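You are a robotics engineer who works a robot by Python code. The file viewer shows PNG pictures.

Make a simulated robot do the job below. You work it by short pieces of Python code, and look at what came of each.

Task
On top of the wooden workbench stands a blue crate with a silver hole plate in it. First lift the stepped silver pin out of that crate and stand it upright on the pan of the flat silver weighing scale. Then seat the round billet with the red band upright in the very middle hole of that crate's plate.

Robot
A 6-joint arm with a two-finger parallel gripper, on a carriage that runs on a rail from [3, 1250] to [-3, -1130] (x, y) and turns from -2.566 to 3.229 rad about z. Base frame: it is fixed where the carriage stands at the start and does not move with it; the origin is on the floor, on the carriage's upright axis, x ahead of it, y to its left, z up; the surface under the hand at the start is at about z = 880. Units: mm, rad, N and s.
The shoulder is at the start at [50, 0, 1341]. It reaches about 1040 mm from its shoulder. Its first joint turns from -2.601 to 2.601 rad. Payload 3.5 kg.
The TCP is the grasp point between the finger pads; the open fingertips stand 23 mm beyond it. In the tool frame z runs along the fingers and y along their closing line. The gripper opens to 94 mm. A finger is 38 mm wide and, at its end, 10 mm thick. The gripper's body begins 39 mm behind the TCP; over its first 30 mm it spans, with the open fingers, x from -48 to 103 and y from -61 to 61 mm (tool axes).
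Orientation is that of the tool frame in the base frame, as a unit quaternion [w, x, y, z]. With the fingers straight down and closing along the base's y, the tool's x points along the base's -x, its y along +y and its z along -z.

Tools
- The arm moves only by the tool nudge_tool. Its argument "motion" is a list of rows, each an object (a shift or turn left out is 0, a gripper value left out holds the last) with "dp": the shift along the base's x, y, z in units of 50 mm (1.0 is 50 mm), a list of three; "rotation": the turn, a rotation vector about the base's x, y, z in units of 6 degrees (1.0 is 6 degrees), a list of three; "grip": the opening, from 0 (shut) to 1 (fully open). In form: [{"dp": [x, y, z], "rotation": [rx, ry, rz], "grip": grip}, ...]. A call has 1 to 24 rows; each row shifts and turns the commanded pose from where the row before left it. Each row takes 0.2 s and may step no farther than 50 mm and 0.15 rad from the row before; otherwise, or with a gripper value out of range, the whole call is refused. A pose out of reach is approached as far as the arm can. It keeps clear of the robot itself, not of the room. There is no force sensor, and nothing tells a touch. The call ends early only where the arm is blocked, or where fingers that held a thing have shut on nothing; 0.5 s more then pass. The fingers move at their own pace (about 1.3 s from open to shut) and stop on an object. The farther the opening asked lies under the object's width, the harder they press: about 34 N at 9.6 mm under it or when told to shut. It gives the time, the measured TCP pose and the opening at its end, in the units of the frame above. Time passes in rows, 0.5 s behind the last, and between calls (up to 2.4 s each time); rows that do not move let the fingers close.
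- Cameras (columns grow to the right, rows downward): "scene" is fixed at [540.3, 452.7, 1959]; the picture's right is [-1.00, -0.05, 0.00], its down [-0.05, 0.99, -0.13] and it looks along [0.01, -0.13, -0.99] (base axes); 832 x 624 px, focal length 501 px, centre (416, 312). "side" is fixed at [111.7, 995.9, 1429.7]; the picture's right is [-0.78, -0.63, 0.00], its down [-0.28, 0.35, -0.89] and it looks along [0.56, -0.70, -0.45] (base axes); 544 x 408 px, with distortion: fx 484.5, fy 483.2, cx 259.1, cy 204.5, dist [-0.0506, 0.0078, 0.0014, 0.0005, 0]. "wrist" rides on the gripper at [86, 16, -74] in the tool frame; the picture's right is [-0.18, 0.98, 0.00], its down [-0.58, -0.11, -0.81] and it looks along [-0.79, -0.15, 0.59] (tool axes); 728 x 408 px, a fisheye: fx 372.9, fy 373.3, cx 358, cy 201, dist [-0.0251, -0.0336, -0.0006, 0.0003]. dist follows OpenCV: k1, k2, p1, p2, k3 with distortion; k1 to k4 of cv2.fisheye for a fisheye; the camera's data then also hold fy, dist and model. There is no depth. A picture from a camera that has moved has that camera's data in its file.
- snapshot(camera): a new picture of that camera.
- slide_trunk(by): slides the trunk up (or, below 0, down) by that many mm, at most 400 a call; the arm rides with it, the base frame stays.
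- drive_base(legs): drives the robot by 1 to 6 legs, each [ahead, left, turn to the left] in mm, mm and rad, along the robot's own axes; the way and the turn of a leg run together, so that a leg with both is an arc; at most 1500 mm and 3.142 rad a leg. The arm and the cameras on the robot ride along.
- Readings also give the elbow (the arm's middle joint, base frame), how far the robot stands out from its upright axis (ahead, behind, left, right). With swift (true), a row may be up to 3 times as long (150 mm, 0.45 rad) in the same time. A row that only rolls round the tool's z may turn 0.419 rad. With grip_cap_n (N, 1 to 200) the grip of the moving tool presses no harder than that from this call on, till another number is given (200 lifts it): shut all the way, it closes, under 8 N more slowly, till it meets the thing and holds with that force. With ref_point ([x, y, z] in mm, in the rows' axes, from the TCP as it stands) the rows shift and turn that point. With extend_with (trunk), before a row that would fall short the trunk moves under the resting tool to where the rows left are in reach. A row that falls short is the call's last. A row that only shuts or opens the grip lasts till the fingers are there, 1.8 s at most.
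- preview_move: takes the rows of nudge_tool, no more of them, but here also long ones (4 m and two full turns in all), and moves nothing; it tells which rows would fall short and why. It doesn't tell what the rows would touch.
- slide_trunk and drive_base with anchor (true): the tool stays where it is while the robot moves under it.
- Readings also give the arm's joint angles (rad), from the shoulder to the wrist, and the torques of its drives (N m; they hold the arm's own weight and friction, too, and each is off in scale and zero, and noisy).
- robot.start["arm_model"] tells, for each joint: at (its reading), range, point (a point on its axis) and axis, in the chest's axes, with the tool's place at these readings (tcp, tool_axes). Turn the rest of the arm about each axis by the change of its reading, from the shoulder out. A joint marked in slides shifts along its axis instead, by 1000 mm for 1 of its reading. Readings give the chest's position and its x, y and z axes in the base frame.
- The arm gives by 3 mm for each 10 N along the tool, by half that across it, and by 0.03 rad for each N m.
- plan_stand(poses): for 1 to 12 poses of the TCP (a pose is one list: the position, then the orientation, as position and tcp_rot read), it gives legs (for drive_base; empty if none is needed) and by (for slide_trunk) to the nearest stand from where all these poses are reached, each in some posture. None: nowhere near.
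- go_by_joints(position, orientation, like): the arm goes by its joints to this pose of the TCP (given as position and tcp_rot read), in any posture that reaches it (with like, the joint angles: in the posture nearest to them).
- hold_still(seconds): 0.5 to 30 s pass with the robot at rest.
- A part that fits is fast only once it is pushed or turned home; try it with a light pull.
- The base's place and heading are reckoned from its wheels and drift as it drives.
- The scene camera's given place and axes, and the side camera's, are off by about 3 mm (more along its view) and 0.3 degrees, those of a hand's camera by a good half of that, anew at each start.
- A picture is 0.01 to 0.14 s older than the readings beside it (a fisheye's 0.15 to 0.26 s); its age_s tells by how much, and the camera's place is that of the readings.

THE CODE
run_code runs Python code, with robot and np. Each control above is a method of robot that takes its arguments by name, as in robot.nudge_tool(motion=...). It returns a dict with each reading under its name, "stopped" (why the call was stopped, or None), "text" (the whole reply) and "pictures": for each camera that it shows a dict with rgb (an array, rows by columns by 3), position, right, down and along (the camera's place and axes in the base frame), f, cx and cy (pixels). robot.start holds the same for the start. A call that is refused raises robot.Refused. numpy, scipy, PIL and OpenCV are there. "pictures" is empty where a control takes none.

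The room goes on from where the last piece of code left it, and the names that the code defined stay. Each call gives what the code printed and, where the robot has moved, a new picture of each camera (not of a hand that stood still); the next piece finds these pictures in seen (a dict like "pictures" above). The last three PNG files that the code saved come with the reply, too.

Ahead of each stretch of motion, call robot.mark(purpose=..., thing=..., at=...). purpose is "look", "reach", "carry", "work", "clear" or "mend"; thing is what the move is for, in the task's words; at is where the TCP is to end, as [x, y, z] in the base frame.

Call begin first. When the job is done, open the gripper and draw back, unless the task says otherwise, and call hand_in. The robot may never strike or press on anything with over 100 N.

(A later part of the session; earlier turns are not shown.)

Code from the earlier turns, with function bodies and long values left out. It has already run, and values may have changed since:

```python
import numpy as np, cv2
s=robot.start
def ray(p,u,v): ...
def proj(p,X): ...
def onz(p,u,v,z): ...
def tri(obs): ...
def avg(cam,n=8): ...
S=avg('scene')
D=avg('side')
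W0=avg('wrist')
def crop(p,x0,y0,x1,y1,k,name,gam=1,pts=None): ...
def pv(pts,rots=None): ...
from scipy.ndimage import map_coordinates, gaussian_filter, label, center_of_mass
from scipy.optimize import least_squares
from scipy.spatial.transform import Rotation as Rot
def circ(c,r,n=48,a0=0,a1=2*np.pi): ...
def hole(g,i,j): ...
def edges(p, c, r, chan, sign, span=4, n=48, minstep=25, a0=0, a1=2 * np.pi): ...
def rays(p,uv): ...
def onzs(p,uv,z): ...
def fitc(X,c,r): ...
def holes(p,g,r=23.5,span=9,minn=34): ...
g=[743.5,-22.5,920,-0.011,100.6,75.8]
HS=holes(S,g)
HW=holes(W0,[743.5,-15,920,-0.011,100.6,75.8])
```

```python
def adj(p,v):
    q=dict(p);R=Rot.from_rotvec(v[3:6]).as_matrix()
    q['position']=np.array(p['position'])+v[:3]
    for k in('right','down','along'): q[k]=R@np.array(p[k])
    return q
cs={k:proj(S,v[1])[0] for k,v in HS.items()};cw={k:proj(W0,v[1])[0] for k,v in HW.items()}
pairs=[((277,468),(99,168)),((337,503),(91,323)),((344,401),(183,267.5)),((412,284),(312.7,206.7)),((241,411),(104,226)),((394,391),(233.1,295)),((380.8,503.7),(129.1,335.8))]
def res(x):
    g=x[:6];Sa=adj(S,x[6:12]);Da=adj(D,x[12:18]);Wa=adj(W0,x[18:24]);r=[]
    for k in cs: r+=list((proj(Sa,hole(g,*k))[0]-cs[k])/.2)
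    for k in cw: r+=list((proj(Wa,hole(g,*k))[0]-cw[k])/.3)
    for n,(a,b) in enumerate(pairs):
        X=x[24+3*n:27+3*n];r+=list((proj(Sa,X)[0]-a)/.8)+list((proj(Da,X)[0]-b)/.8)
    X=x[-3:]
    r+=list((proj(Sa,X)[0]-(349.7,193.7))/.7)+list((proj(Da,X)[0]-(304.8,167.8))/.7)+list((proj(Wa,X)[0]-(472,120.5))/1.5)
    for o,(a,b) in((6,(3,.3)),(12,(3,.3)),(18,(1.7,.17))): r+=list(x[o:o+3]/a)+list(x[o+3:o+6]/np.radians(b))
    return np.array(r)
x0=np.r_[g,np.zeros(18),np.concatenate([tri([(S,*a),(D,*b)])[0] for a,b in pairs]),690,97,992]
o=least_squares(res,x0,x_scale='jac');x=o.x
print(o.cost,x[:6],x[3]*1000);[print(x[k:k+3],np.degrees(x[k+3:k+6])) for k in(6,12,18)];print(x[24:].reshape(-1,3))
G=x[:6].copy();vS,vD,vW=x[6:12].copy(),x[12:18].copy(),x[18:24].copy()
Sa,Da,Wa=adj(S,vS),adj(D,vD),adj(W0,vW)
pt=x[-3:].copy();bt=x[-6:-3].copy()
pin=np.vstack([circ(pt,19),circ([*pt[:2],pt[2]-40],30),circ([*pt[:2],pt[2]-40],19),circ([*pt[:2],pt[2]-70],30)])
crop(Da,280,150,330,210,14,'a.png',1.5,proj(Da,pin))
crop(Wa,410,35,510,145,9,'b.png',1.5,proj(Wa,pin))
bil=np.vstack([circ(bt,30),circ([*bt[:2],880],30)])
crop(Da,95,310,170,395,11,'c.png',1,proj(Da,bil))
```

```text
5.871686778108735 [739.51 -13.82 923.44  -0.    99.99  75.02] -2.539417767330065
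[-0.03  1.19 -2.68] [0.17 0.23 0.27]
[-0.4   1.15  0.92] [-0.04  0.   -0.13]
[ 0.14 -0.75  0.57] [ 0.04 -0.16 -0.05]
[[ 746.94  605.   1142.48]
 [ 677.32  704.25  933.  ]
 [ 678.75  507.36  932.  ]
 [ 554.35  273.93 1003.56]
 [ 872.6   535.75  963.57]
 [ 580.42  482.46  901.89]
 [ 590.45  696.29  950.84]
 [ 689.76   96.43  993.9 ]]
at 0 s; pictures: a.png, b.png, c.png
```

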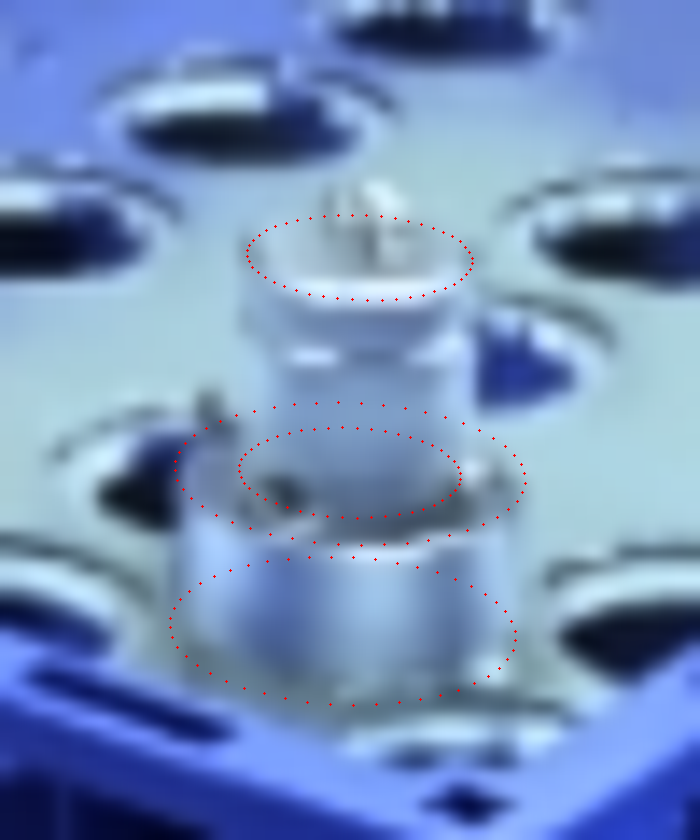

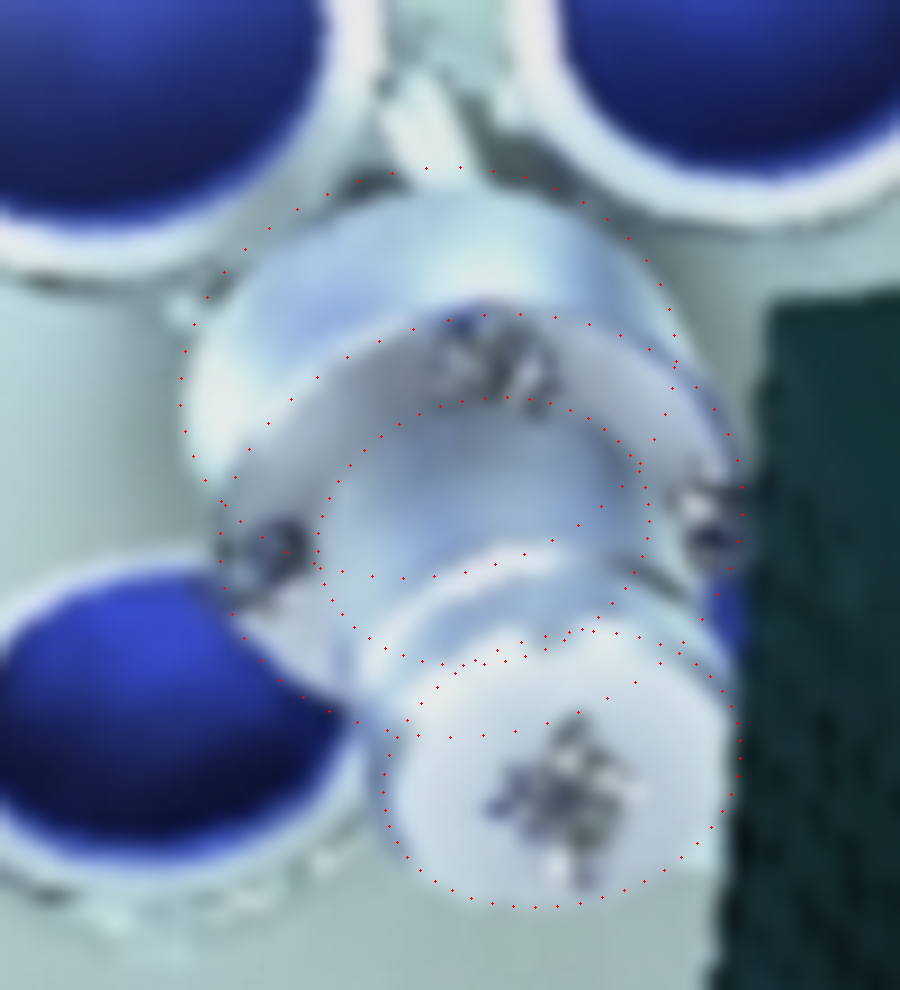

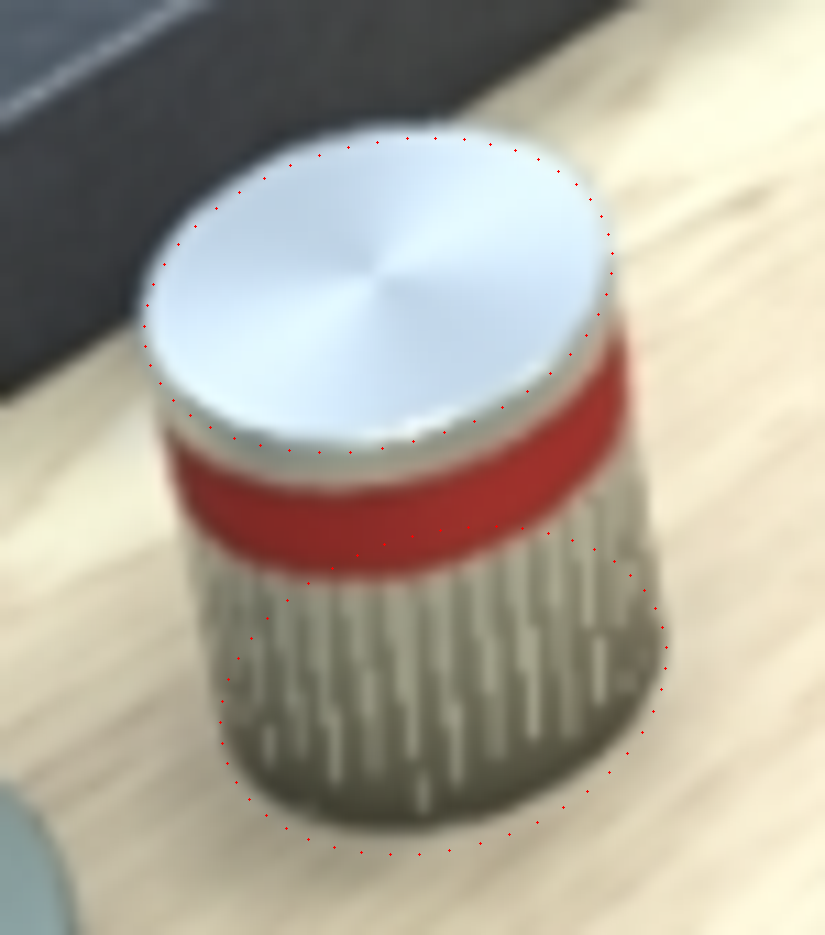

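```python
cur=dict(s)
def show(r):
    global cur;cur=r
    print('t',r['time_s'],'pos',r['position'],'rot',r['tcp_rot'],'w',r['width'],'stopped',r['stopped']);print('  q',r['joint angles'],'tau',r['joint torques'],'base',r['robot x, y, heading'],'chest',r['chest position'])
def rows_xy(d,yaw=0,vmax=35,grip=None,nmin=2):
    d=np.array([d[0],d[1],0.]);n=int(max(nmin,np.ceil(np.linalg.norm(d)*1.5/vmax),np.ceil(abs(yaw)*1.5/7)))
    t=np.linspace(0,1,n+1);w=np.diff(3*t**2-2*t**3);rows=[]
    for a in w:
        r={'dp':[float(v) for v in d*a/50]}
        if yaw: r['rotation']=[0,0,float(yaw*a/6)]
        if grip is not None: r['grip']=grip
        rows.append(r)
    return rows
views=[('start',W0,dict(s))]
robot.mark(purpose='reach',thing='stepped silver pin',at=[690,97,986])
show(robot.nudge_tool(motion=rows_xy(np.array([689.8,97])-cur['position'][:2])))
W1=avg('wrist',4);views.append(('over pin',W1,dict(cur)))
show(robot.slide_trunk(by=-125))
W2=avg('wrist',4);views.append(('above pin',W2,dict(cur)))
crop(W2,230,0,500,200,4,'a.png',1.3,proj(adj(W2,vW),pin))
```

```text
t 2.0 pos [689.9, 97.3, 1169.4] rot [-0.001, 0.0, 1.0, 0.0] w 93.9 stopped None
  q [-0.15, 0.0, 0.127, 0.12, 0.0, -1.573, 0.152] tau [0.01, -0.04, -0.6, -0.48, 0.1, 0.03, -0.03] base [0.9, 3.0, -0.001] chest [1.0, 0.4, 1341.7]
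wrist noise 3.6900106213636854
t 3.8 pos [690.6, 98.1, 1041.9] rot [0.0, 0.0, 1.0, 0.0] w 93.9 stopped None
  q [-0.152, 0.0, 0.127, 0.12, 0.0, -1.571, 0.152] tau [0.08, -0.04, -0.16, -0.05, 0.02, -0.07, 0.0] base [0.9, 3.0, -0.001] chest [1.0, 0.0, 1215.6]
wrist noise 8.114861945856324
at 4 s; pictures: scene, wrist, side, a.png
```

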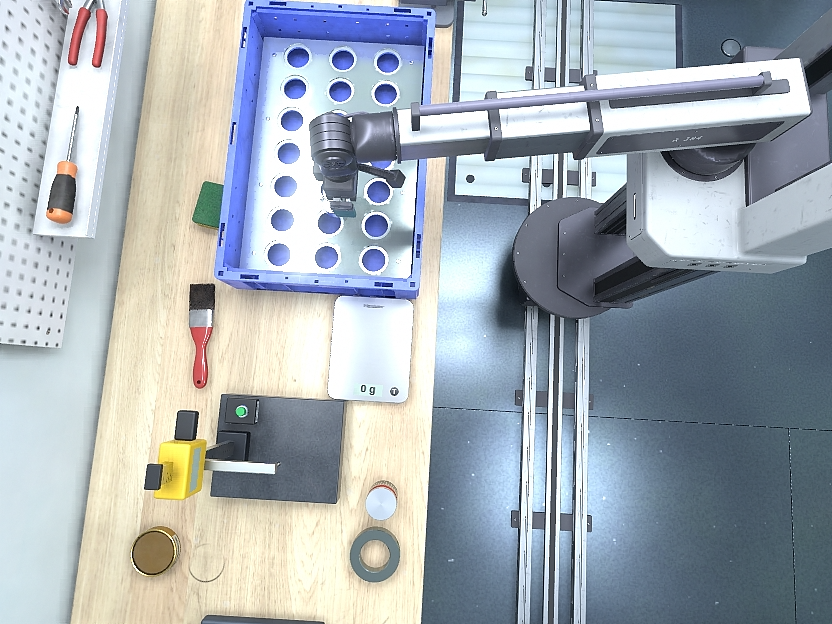

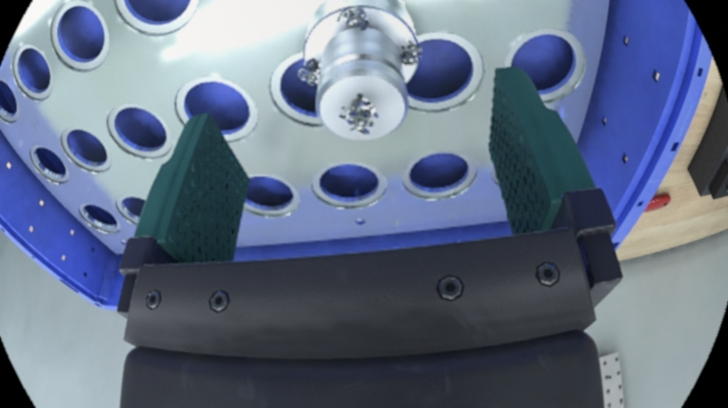

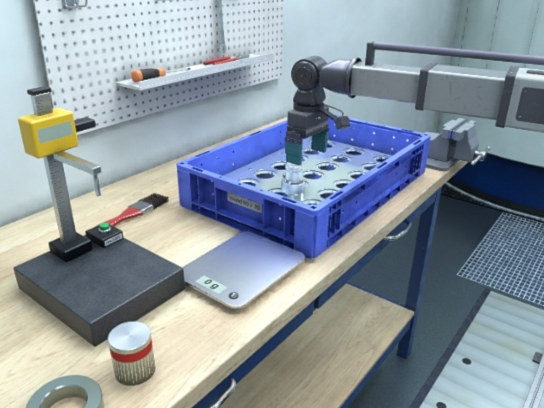

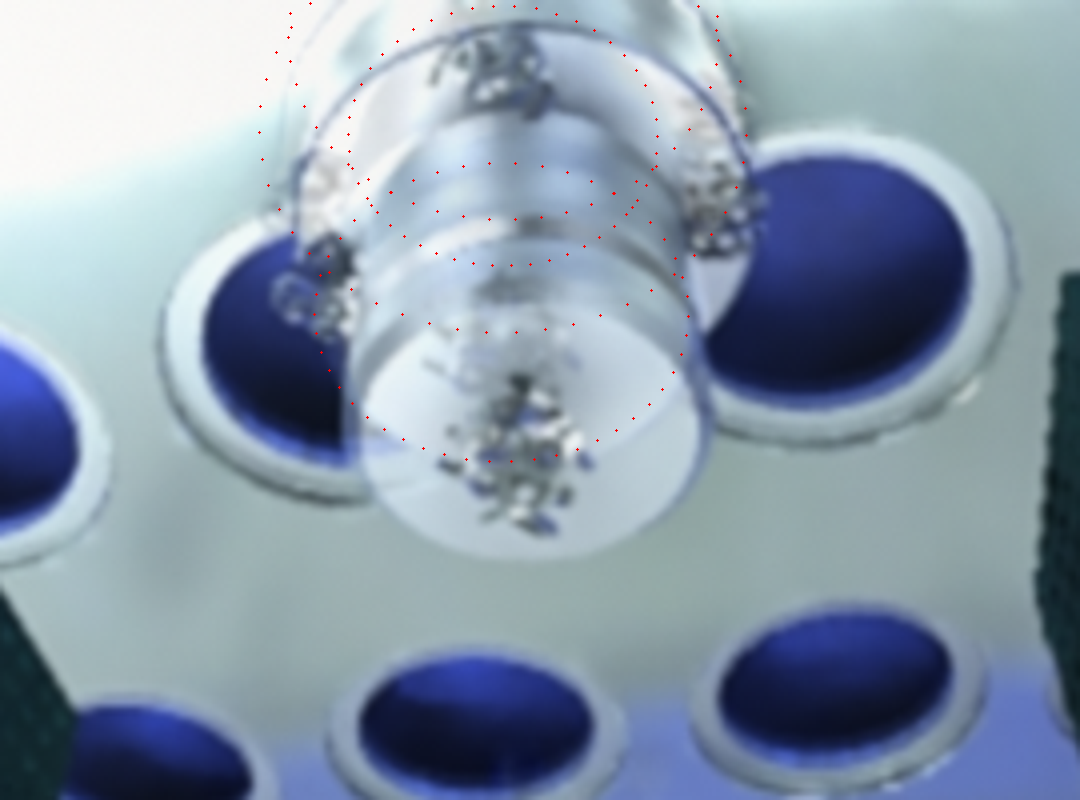

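```python
print(W2['position'],seen['wrist']['position'])
r=robot.snapshot(camera='wrist');print(r['text']);print({k:v for k,v in r['pictures']['wrist'].items() if k!='rgb'})
W2=avg('wrist',4);D2=avg('side',2)
crop(W2,230,0,500,200,4,'a.png',1.3,proj(adj(W2,vW),pin))
tc=np.array(cur['position'])
fp=[tc+[a,b,-23] for a in(-19,19) for b in(-47,47,-57,57)]
crop(D2,260,100,350,210,8,'b.png',1.3,proj(Da,np.vstack([pin,fp])))
```

```text
[ 602.7  114.5 1118.8] [ 602.7  114.5 1118.8]
taken
{'position': array([ 602.7,  114.5, 1118.8]), 'right': array([0.18, 0.98, 0.  ]), 'down': array([ 0.58, -0.11,  0.81]), 'along': array([ 0.79, -0.15, -0.59]), 'f': 372.9, 'cx': 358.0, 'cy': 201.0, 'fy': 373.3, 'dist': array([-0.03, -0.03, -0.  ,  0.  ]), 'model': 'fisheye', 'age_s': 0.191}
wrist noise 4.3898526109435165
side noise 0.4025667711937716
at 4 s; pictures: a.png, b.png
```

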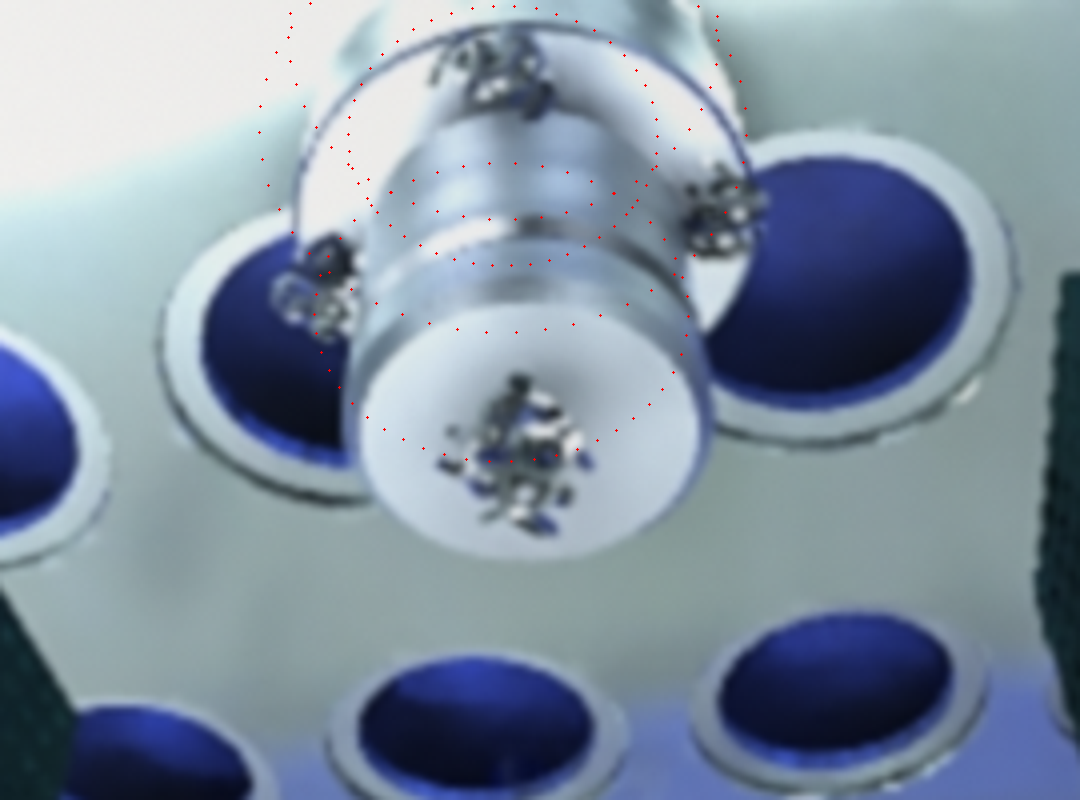

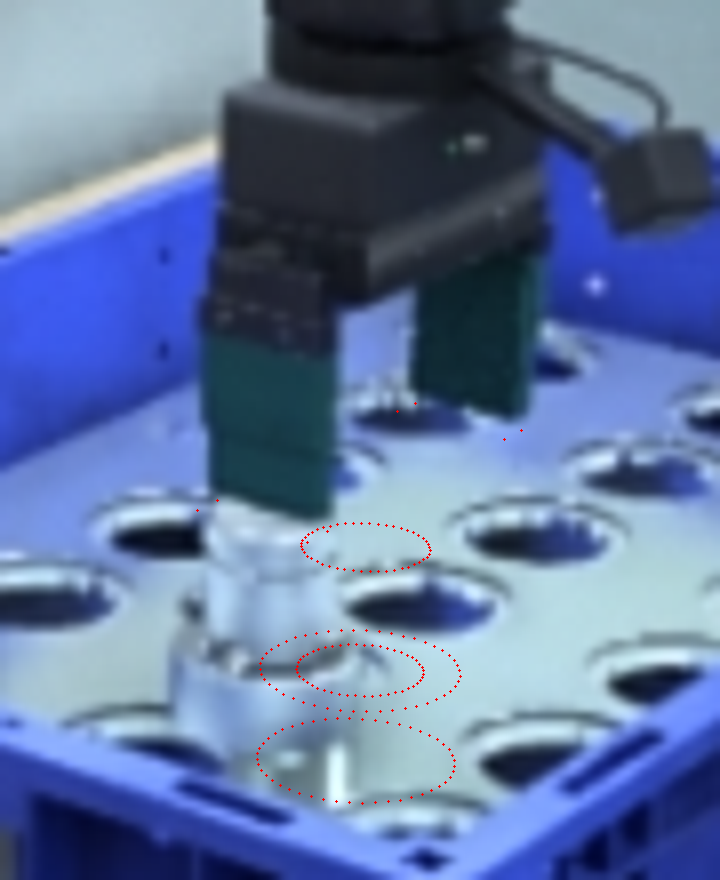

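```python
W2a=adj(W2,vW);D2a=adj(D2,vD)
X,e=tri([(W2a,230+530/4-.5,436/4-.5),(D2a,260+271/8-.5,100+521/8-.5)]);print(X,e)
for z in(992,994,996,998): print(z,fitc(onzs(W2a,np.array([(360,425),(530,302),(700,420),(530,560),(400,340),(660,340),(405,515),(660,510)])/4+[229.5,-.5],z),[710,100],18))
H2=holes(W2a,G,r=24.2,span=6)
for k,(e,c,r,m) in H2.items(): print(k,len(e),c-hole(G,*k),round(r,2),round(m,2))
pt2=np.array([*fitc(onzs(W2a,np.array([(360,425),(530,302),(700,420),(530,560),(400,340),(660,340),(405,515),(660,510)])/4+[229.5,-.5],996),[710,100],18)[0][:2],996])
def pinm(pt): return np.vstack([circ(pt,18),circ([*pt[:2],pt[2]-40],30),circ([*pt[:2],pt[2]-40],19),circ([*pt[:2],pt[2]-70],30)])
crop(W2,230,0,500,200,4,'a.png',1.3,proj(W2a,pinm(pt2)))
crop(D2,260,140,350,210,12,'b.png',1.3,proj(Da,pinm(pt2)))
crop(W1,0,0,728,408,2,'c.png',1,proj(adj(W1,vW),pin))
```

```text
[716.84  97.21 990.51] [6.9, 6.9]
992 (array([707.04,  96.37,  18.79]), np.float64(0.24668597207350906))
994 (array([705.4 ,  96.64,  18.5 ]), np.float64(0.2439650904431403))
996 (array([703.77,  96.92,  18.2 ]), np.float64(0.24120339045093608))
998 (array([702.13,  97.19,  17.91]), np.float64(0.23840095350061397))
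(-1, -2) 48 [-0.26 -0.85  0.  ] 24.54 0.13
(-1, -1) 48 [-0.36 -0.37  0.  ] 24.73 0.08
(0, -2) 48 [ 0.33 -1.06  0.  ] 24.59 0.08
(0, -1) 48 [ 0.32 -0.53  0.  ] 24.71 0.09
(0, 0) 39 [0.35 0.01 0.  ] 24.83 0.09
(0, 2) 43 [0.4  1.31 0.  ] 25.0 0.09
(0, 3) 36 [0.52 2.31 0.  ] 24.98 0.09
(1, 0) 35 [ 1.3  -0.22  0.  ] 24.77 0.11
(1, 1) 48 [1.47 0.59 0.  ] 24.79 0.15
(1, 2) 48 [1.48 1.45 0.  ] 24.79 0.16
at 4 s; pictures: a.png, b.png, c.png
```

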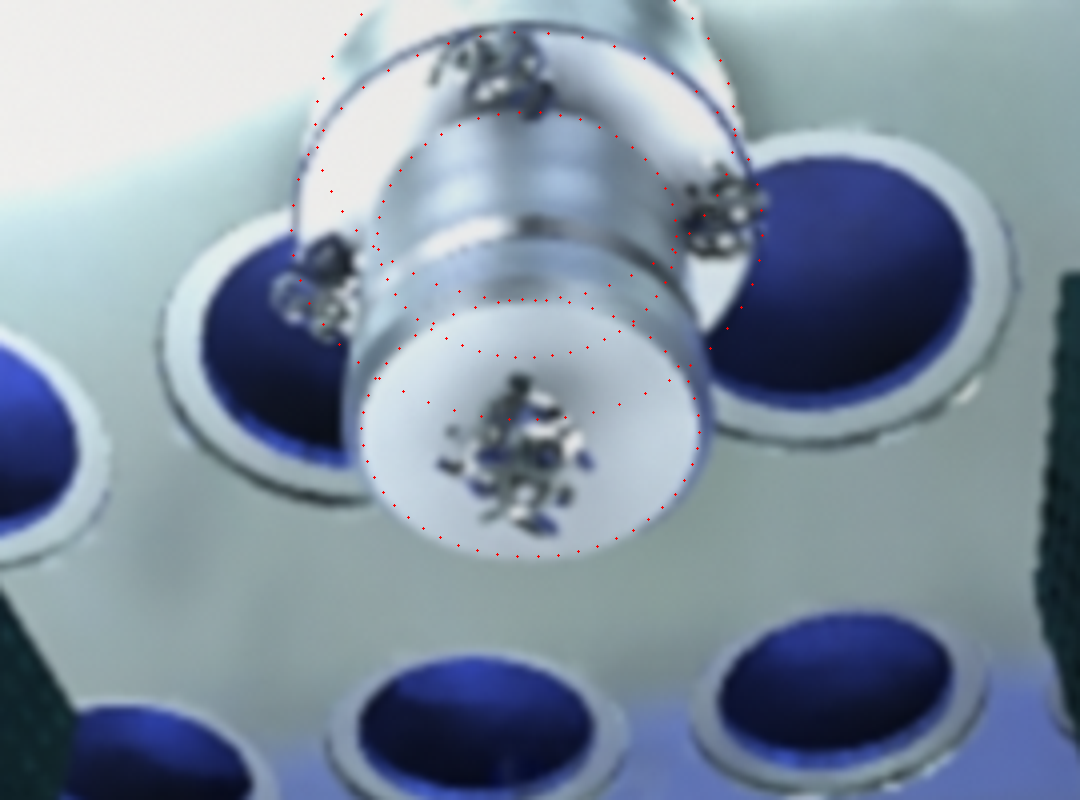

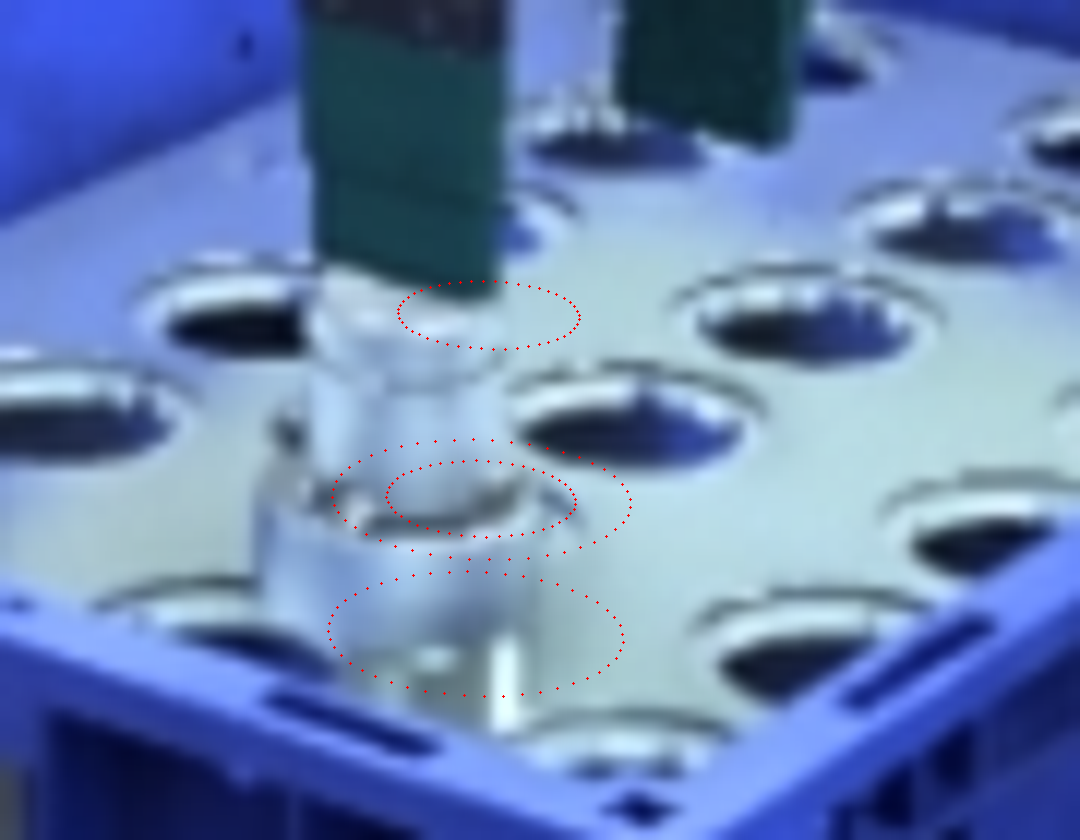

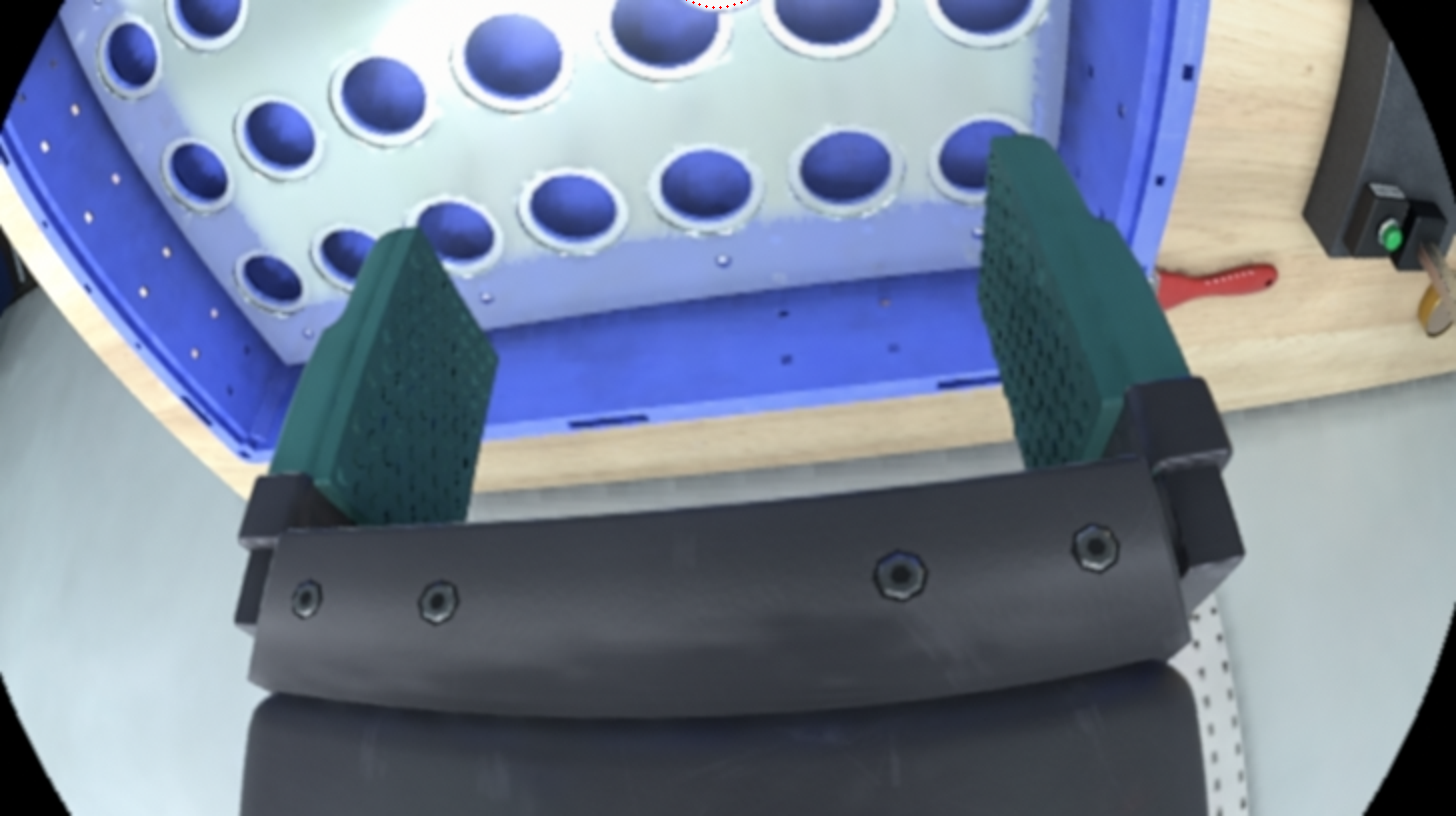

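```python
show(robot.hold_still(seconds=1.0))
W2=avg('wrist',4);D2=avg('side',2);S2=avg('scene',2);W2a=adj(W2,vW)
views[-1]=('above pin',W2,dict(cur))
print(W2['position'])
crop(W2,230,0,500,240,4,'a.png',1.3,proj(W2a,pinm(pt2)))
crop(D2,260,140,350,210,12,'b.png',1.3,proj(Da,pinm(pt2)))
```

```text
t 4.9 pos [690.5, 97.8, 1044.6] rot [0.0, 0.0, 1.0, 0.0] w 93.9 stopped None
  q [-0.152, 0.0, 0.127, 0.12, 0.0, -1.571, 0.152] tau [-0.05, -0.04, -0.09, 0.04, 0.06, -0.04, 0.0] base [0.9, 3.0, -0.001] chest [-0.4, 0.1, 1215.7]
wrist noise 3.7189744294651135
side noise 0.4018736783929258
scene noise 0.3980320435774162
[ 603.1  114.1 1117.2]
at 5 s; pictures: scene, wrist, side, a.png, b.png
```

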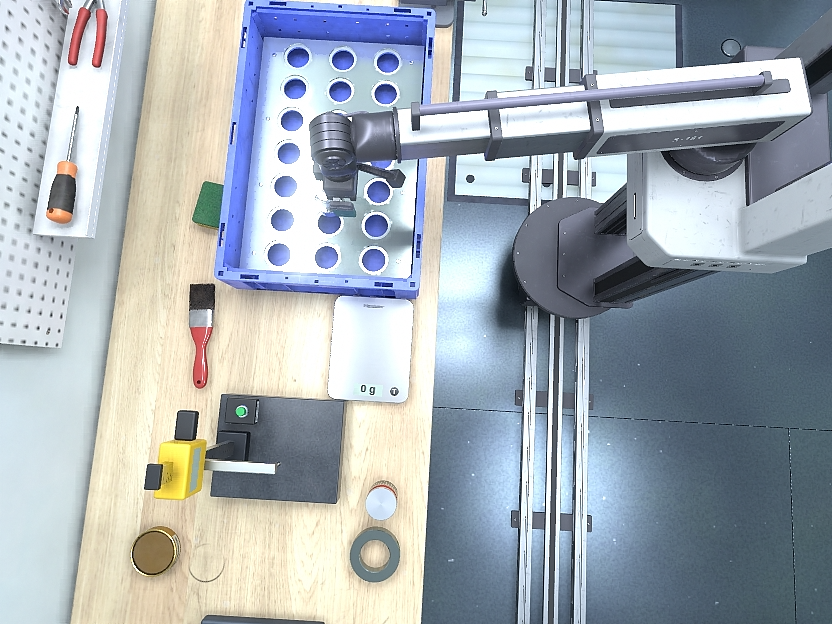

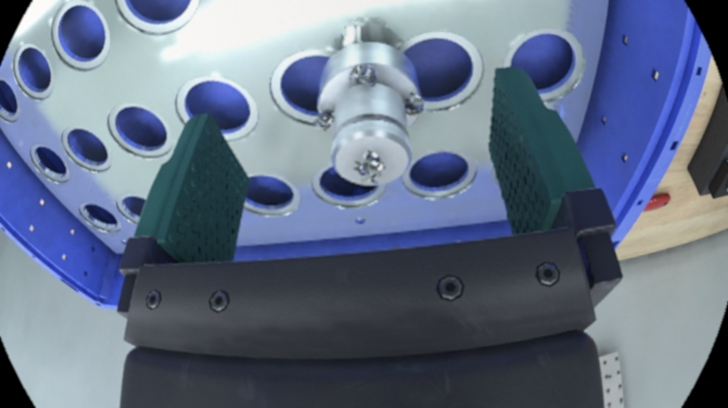

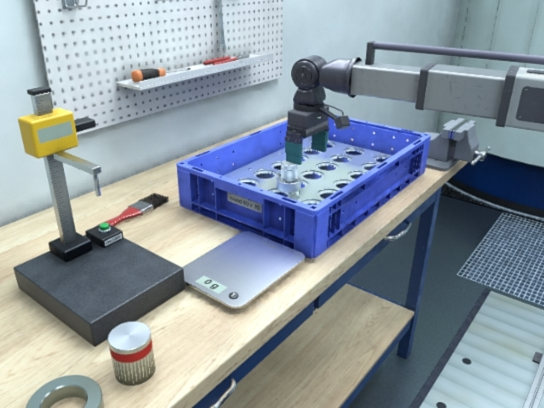

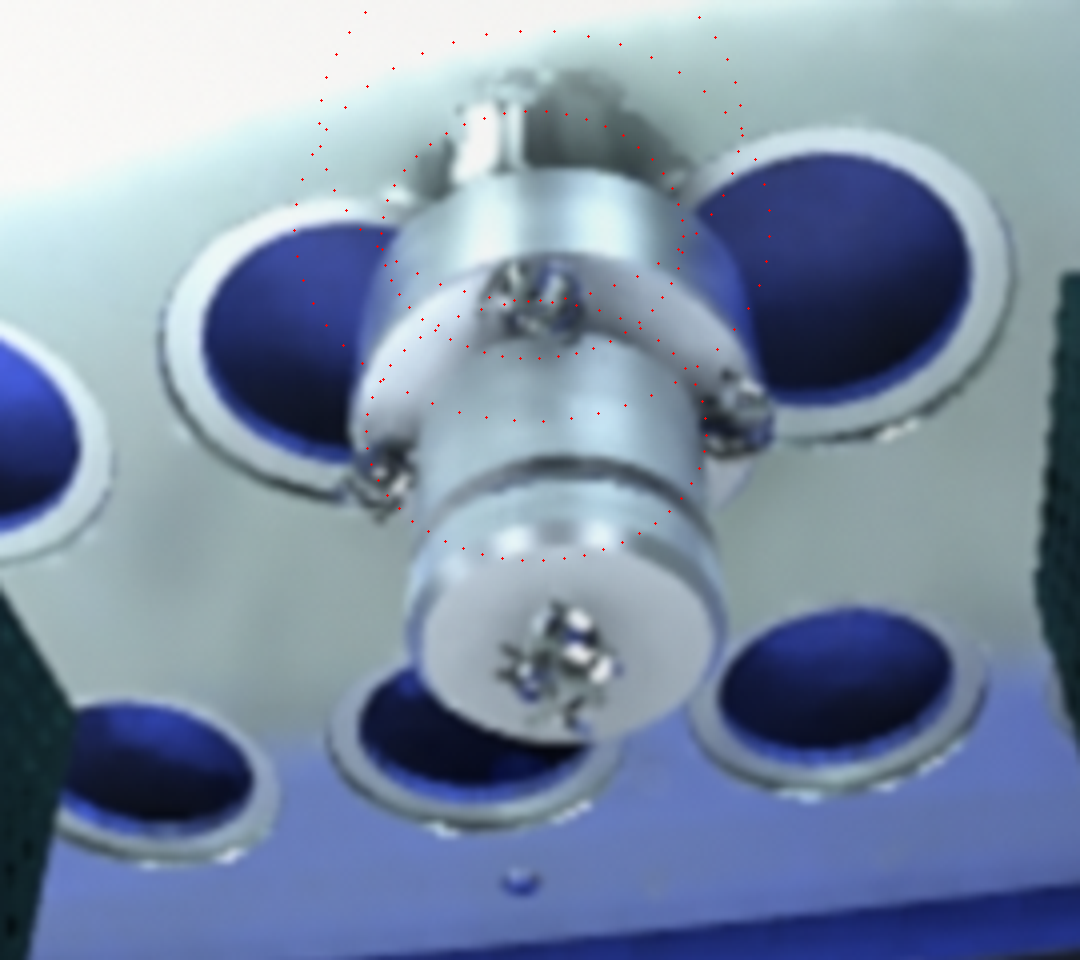

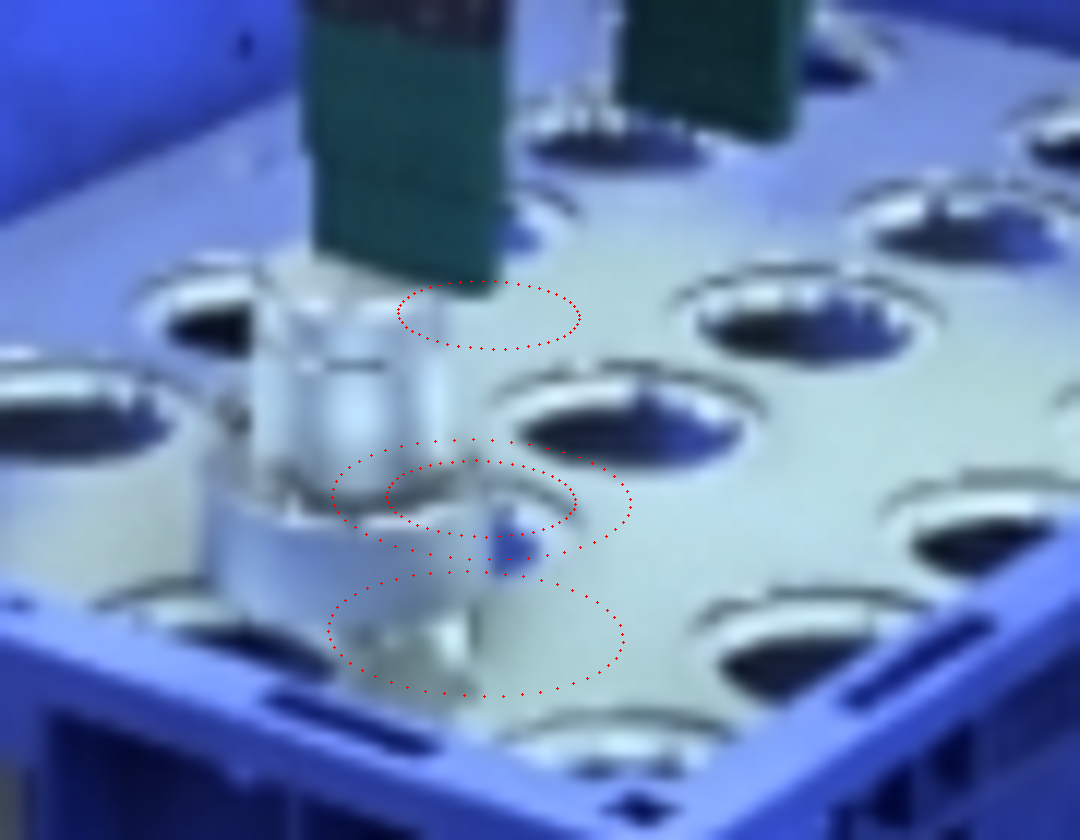

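```python
uv=np.array([(424,640),(565,548),(712,630),(572,742),(460,575),(670,572),(465,712),(680,700)])/4+[229.5,-.5]
for z in(992,994,996,998): print(z,fitc(onzs(W2a,uv,z),[735,100],18))
print(tri([(W2a,230+568/4-.5,648/4-.5),(Da,260+352/12-.5,140+290/12-.5)]))
pt3=np.array([*fitc(onzs(W2a,uv,996),[735,100],18)[0][:2],996])
H2=holes(W2a,G,r=24.2,span=6)
for k,(e,c,r,m) in H2.items(): print(k,len(e),c-hole(G,*k),round(r,2),round(m,2))
Wn=avg('wrist',4);Dn=avg('side',2)
crop(Wn,230,0,500,240,4,'a.png',1.3,proj(W2a,pinm(pt3)))
crop(Dn,260,140,350,210,12,'b.png',1.3,proj(Da,pinm(pt3)))
```

```text
992 (array([741.73,  94.32,  18.23]), np.float64(0.23595378792466626))
994 (array([739.53,  94.63,  17.94]), np.float64(0.23304764845849135))
996 (array([737.33,  94.93,  17.65]), np.float64(0.23012068835196153))
998 (array([735.12,  95.23,  17.36]), np.float64(0.22717237721391115))
(array([739.38,  94.44, 992.37]), [1.1, 1.1])
(-1, -2) 48 [-0.04  1.23  0.  ] 24.36 0.1
(-1, -1) 46 [-0.04  1.13  0.  ] 24.48 0.1
(0, -2) 48 [-0.26  0.71  0.  ] 24.45 0.09
(0, -1) 48 [-0.26  0.69  0.  ] 24.5 0.1
(0, 0) 39 [-0.38  0.64  0.  ] 24.55 0.08
(0, 2) 36 [-0.5   0.53  0.  ] 24.48 0.1
(0, 3) 34 [-0.4   0.22  0.  ] 24.63 0.08
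(1, 0) 36 [-0.15  0.29  0.  ] 24.5 0.11
(1, 2) 48 [-0.37  0.36  0.  ] 24.51 0.13
wrist noise 5.147316113019675
side noise 0.40191948409265665
at 5 s; pictures: a.png, b.png
```

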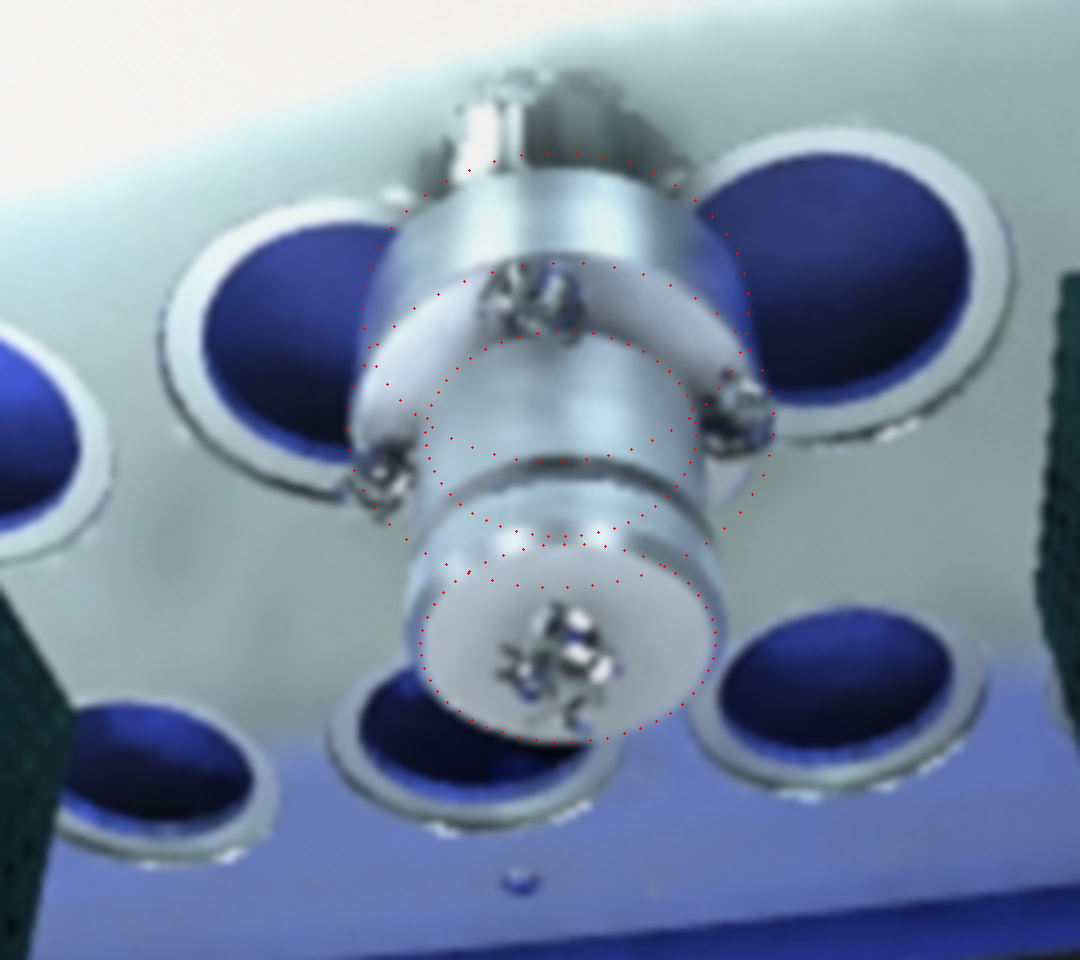

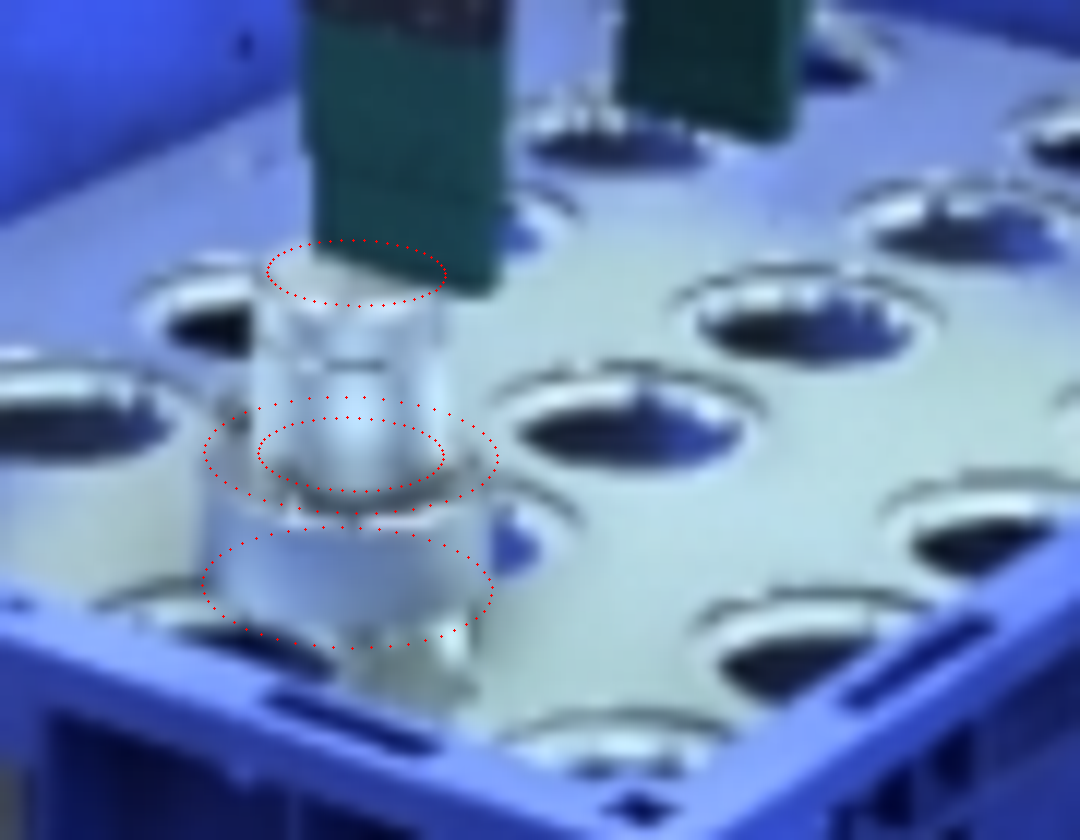

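```python
robot.mark(purpose='reach',thing='stepped silver pin',at=[738,95,986])
show(robot.nudge_tool(motion=rows_xy([48,-2.5],grip=0.72,nmin=3)))
W3=avg('wrist',4);views.append(('above pin 2',W3,dict(cur)))
show(robot.slide_trunk(by=-58))
W4=avg('wrist',4);D4=avg('side',2);views.append(('at pin',W4,dict(cur)))
crop(W3,230,0,500,240,4,'a.png',1.3,proj(adj(W3,vW),pinm([738,95,995])))
crop(W4,200,0,540,300,3,'b.png',1.3,proj(adj(W4,vW),pinm([738,95,995])))
crop(D4,250,120,340,210,10,'c.png',1.3,proj(Da,pinm([738,95,995])))
```

```text
t 5.8 pos [738.1, 94.6, 1043.6] rot [-0.001, 0.0, 1.0, 0.0] w 67.9 stopped None
  q [-0.136, 0.0, 0.152, 0.143, 0.0, -1.573, 0.136] tau [0.22, -0.04, -0.45, -0.32, -0.01, 0.05, -0.01] base [0.9, 3.0, -0.001] chest [-0.3, 0.1, 1215.7]
wrist noise 5.498060033914298
t 6.9 pos [738.5, 95.4, 984.9] rot [0.0, 0.0, 1.0, 0.0] w 67.9 stopped None
  q [-0.136, 0.0, 0.15, 0.143, 0.0, -1.571, 0.136] tau [0.08, -0.04, -0.37, 0.26, 0.03, -0.04, 0.0] base [0.9, 3.0, -0.001] chest [-0.6, 0.3, 1156.1]
wrist noise 2.5520793672186515
side noise 0.4021425052864283
at 7 s; pictures: scene, wrist, side, a.png, b.png, c.png
```

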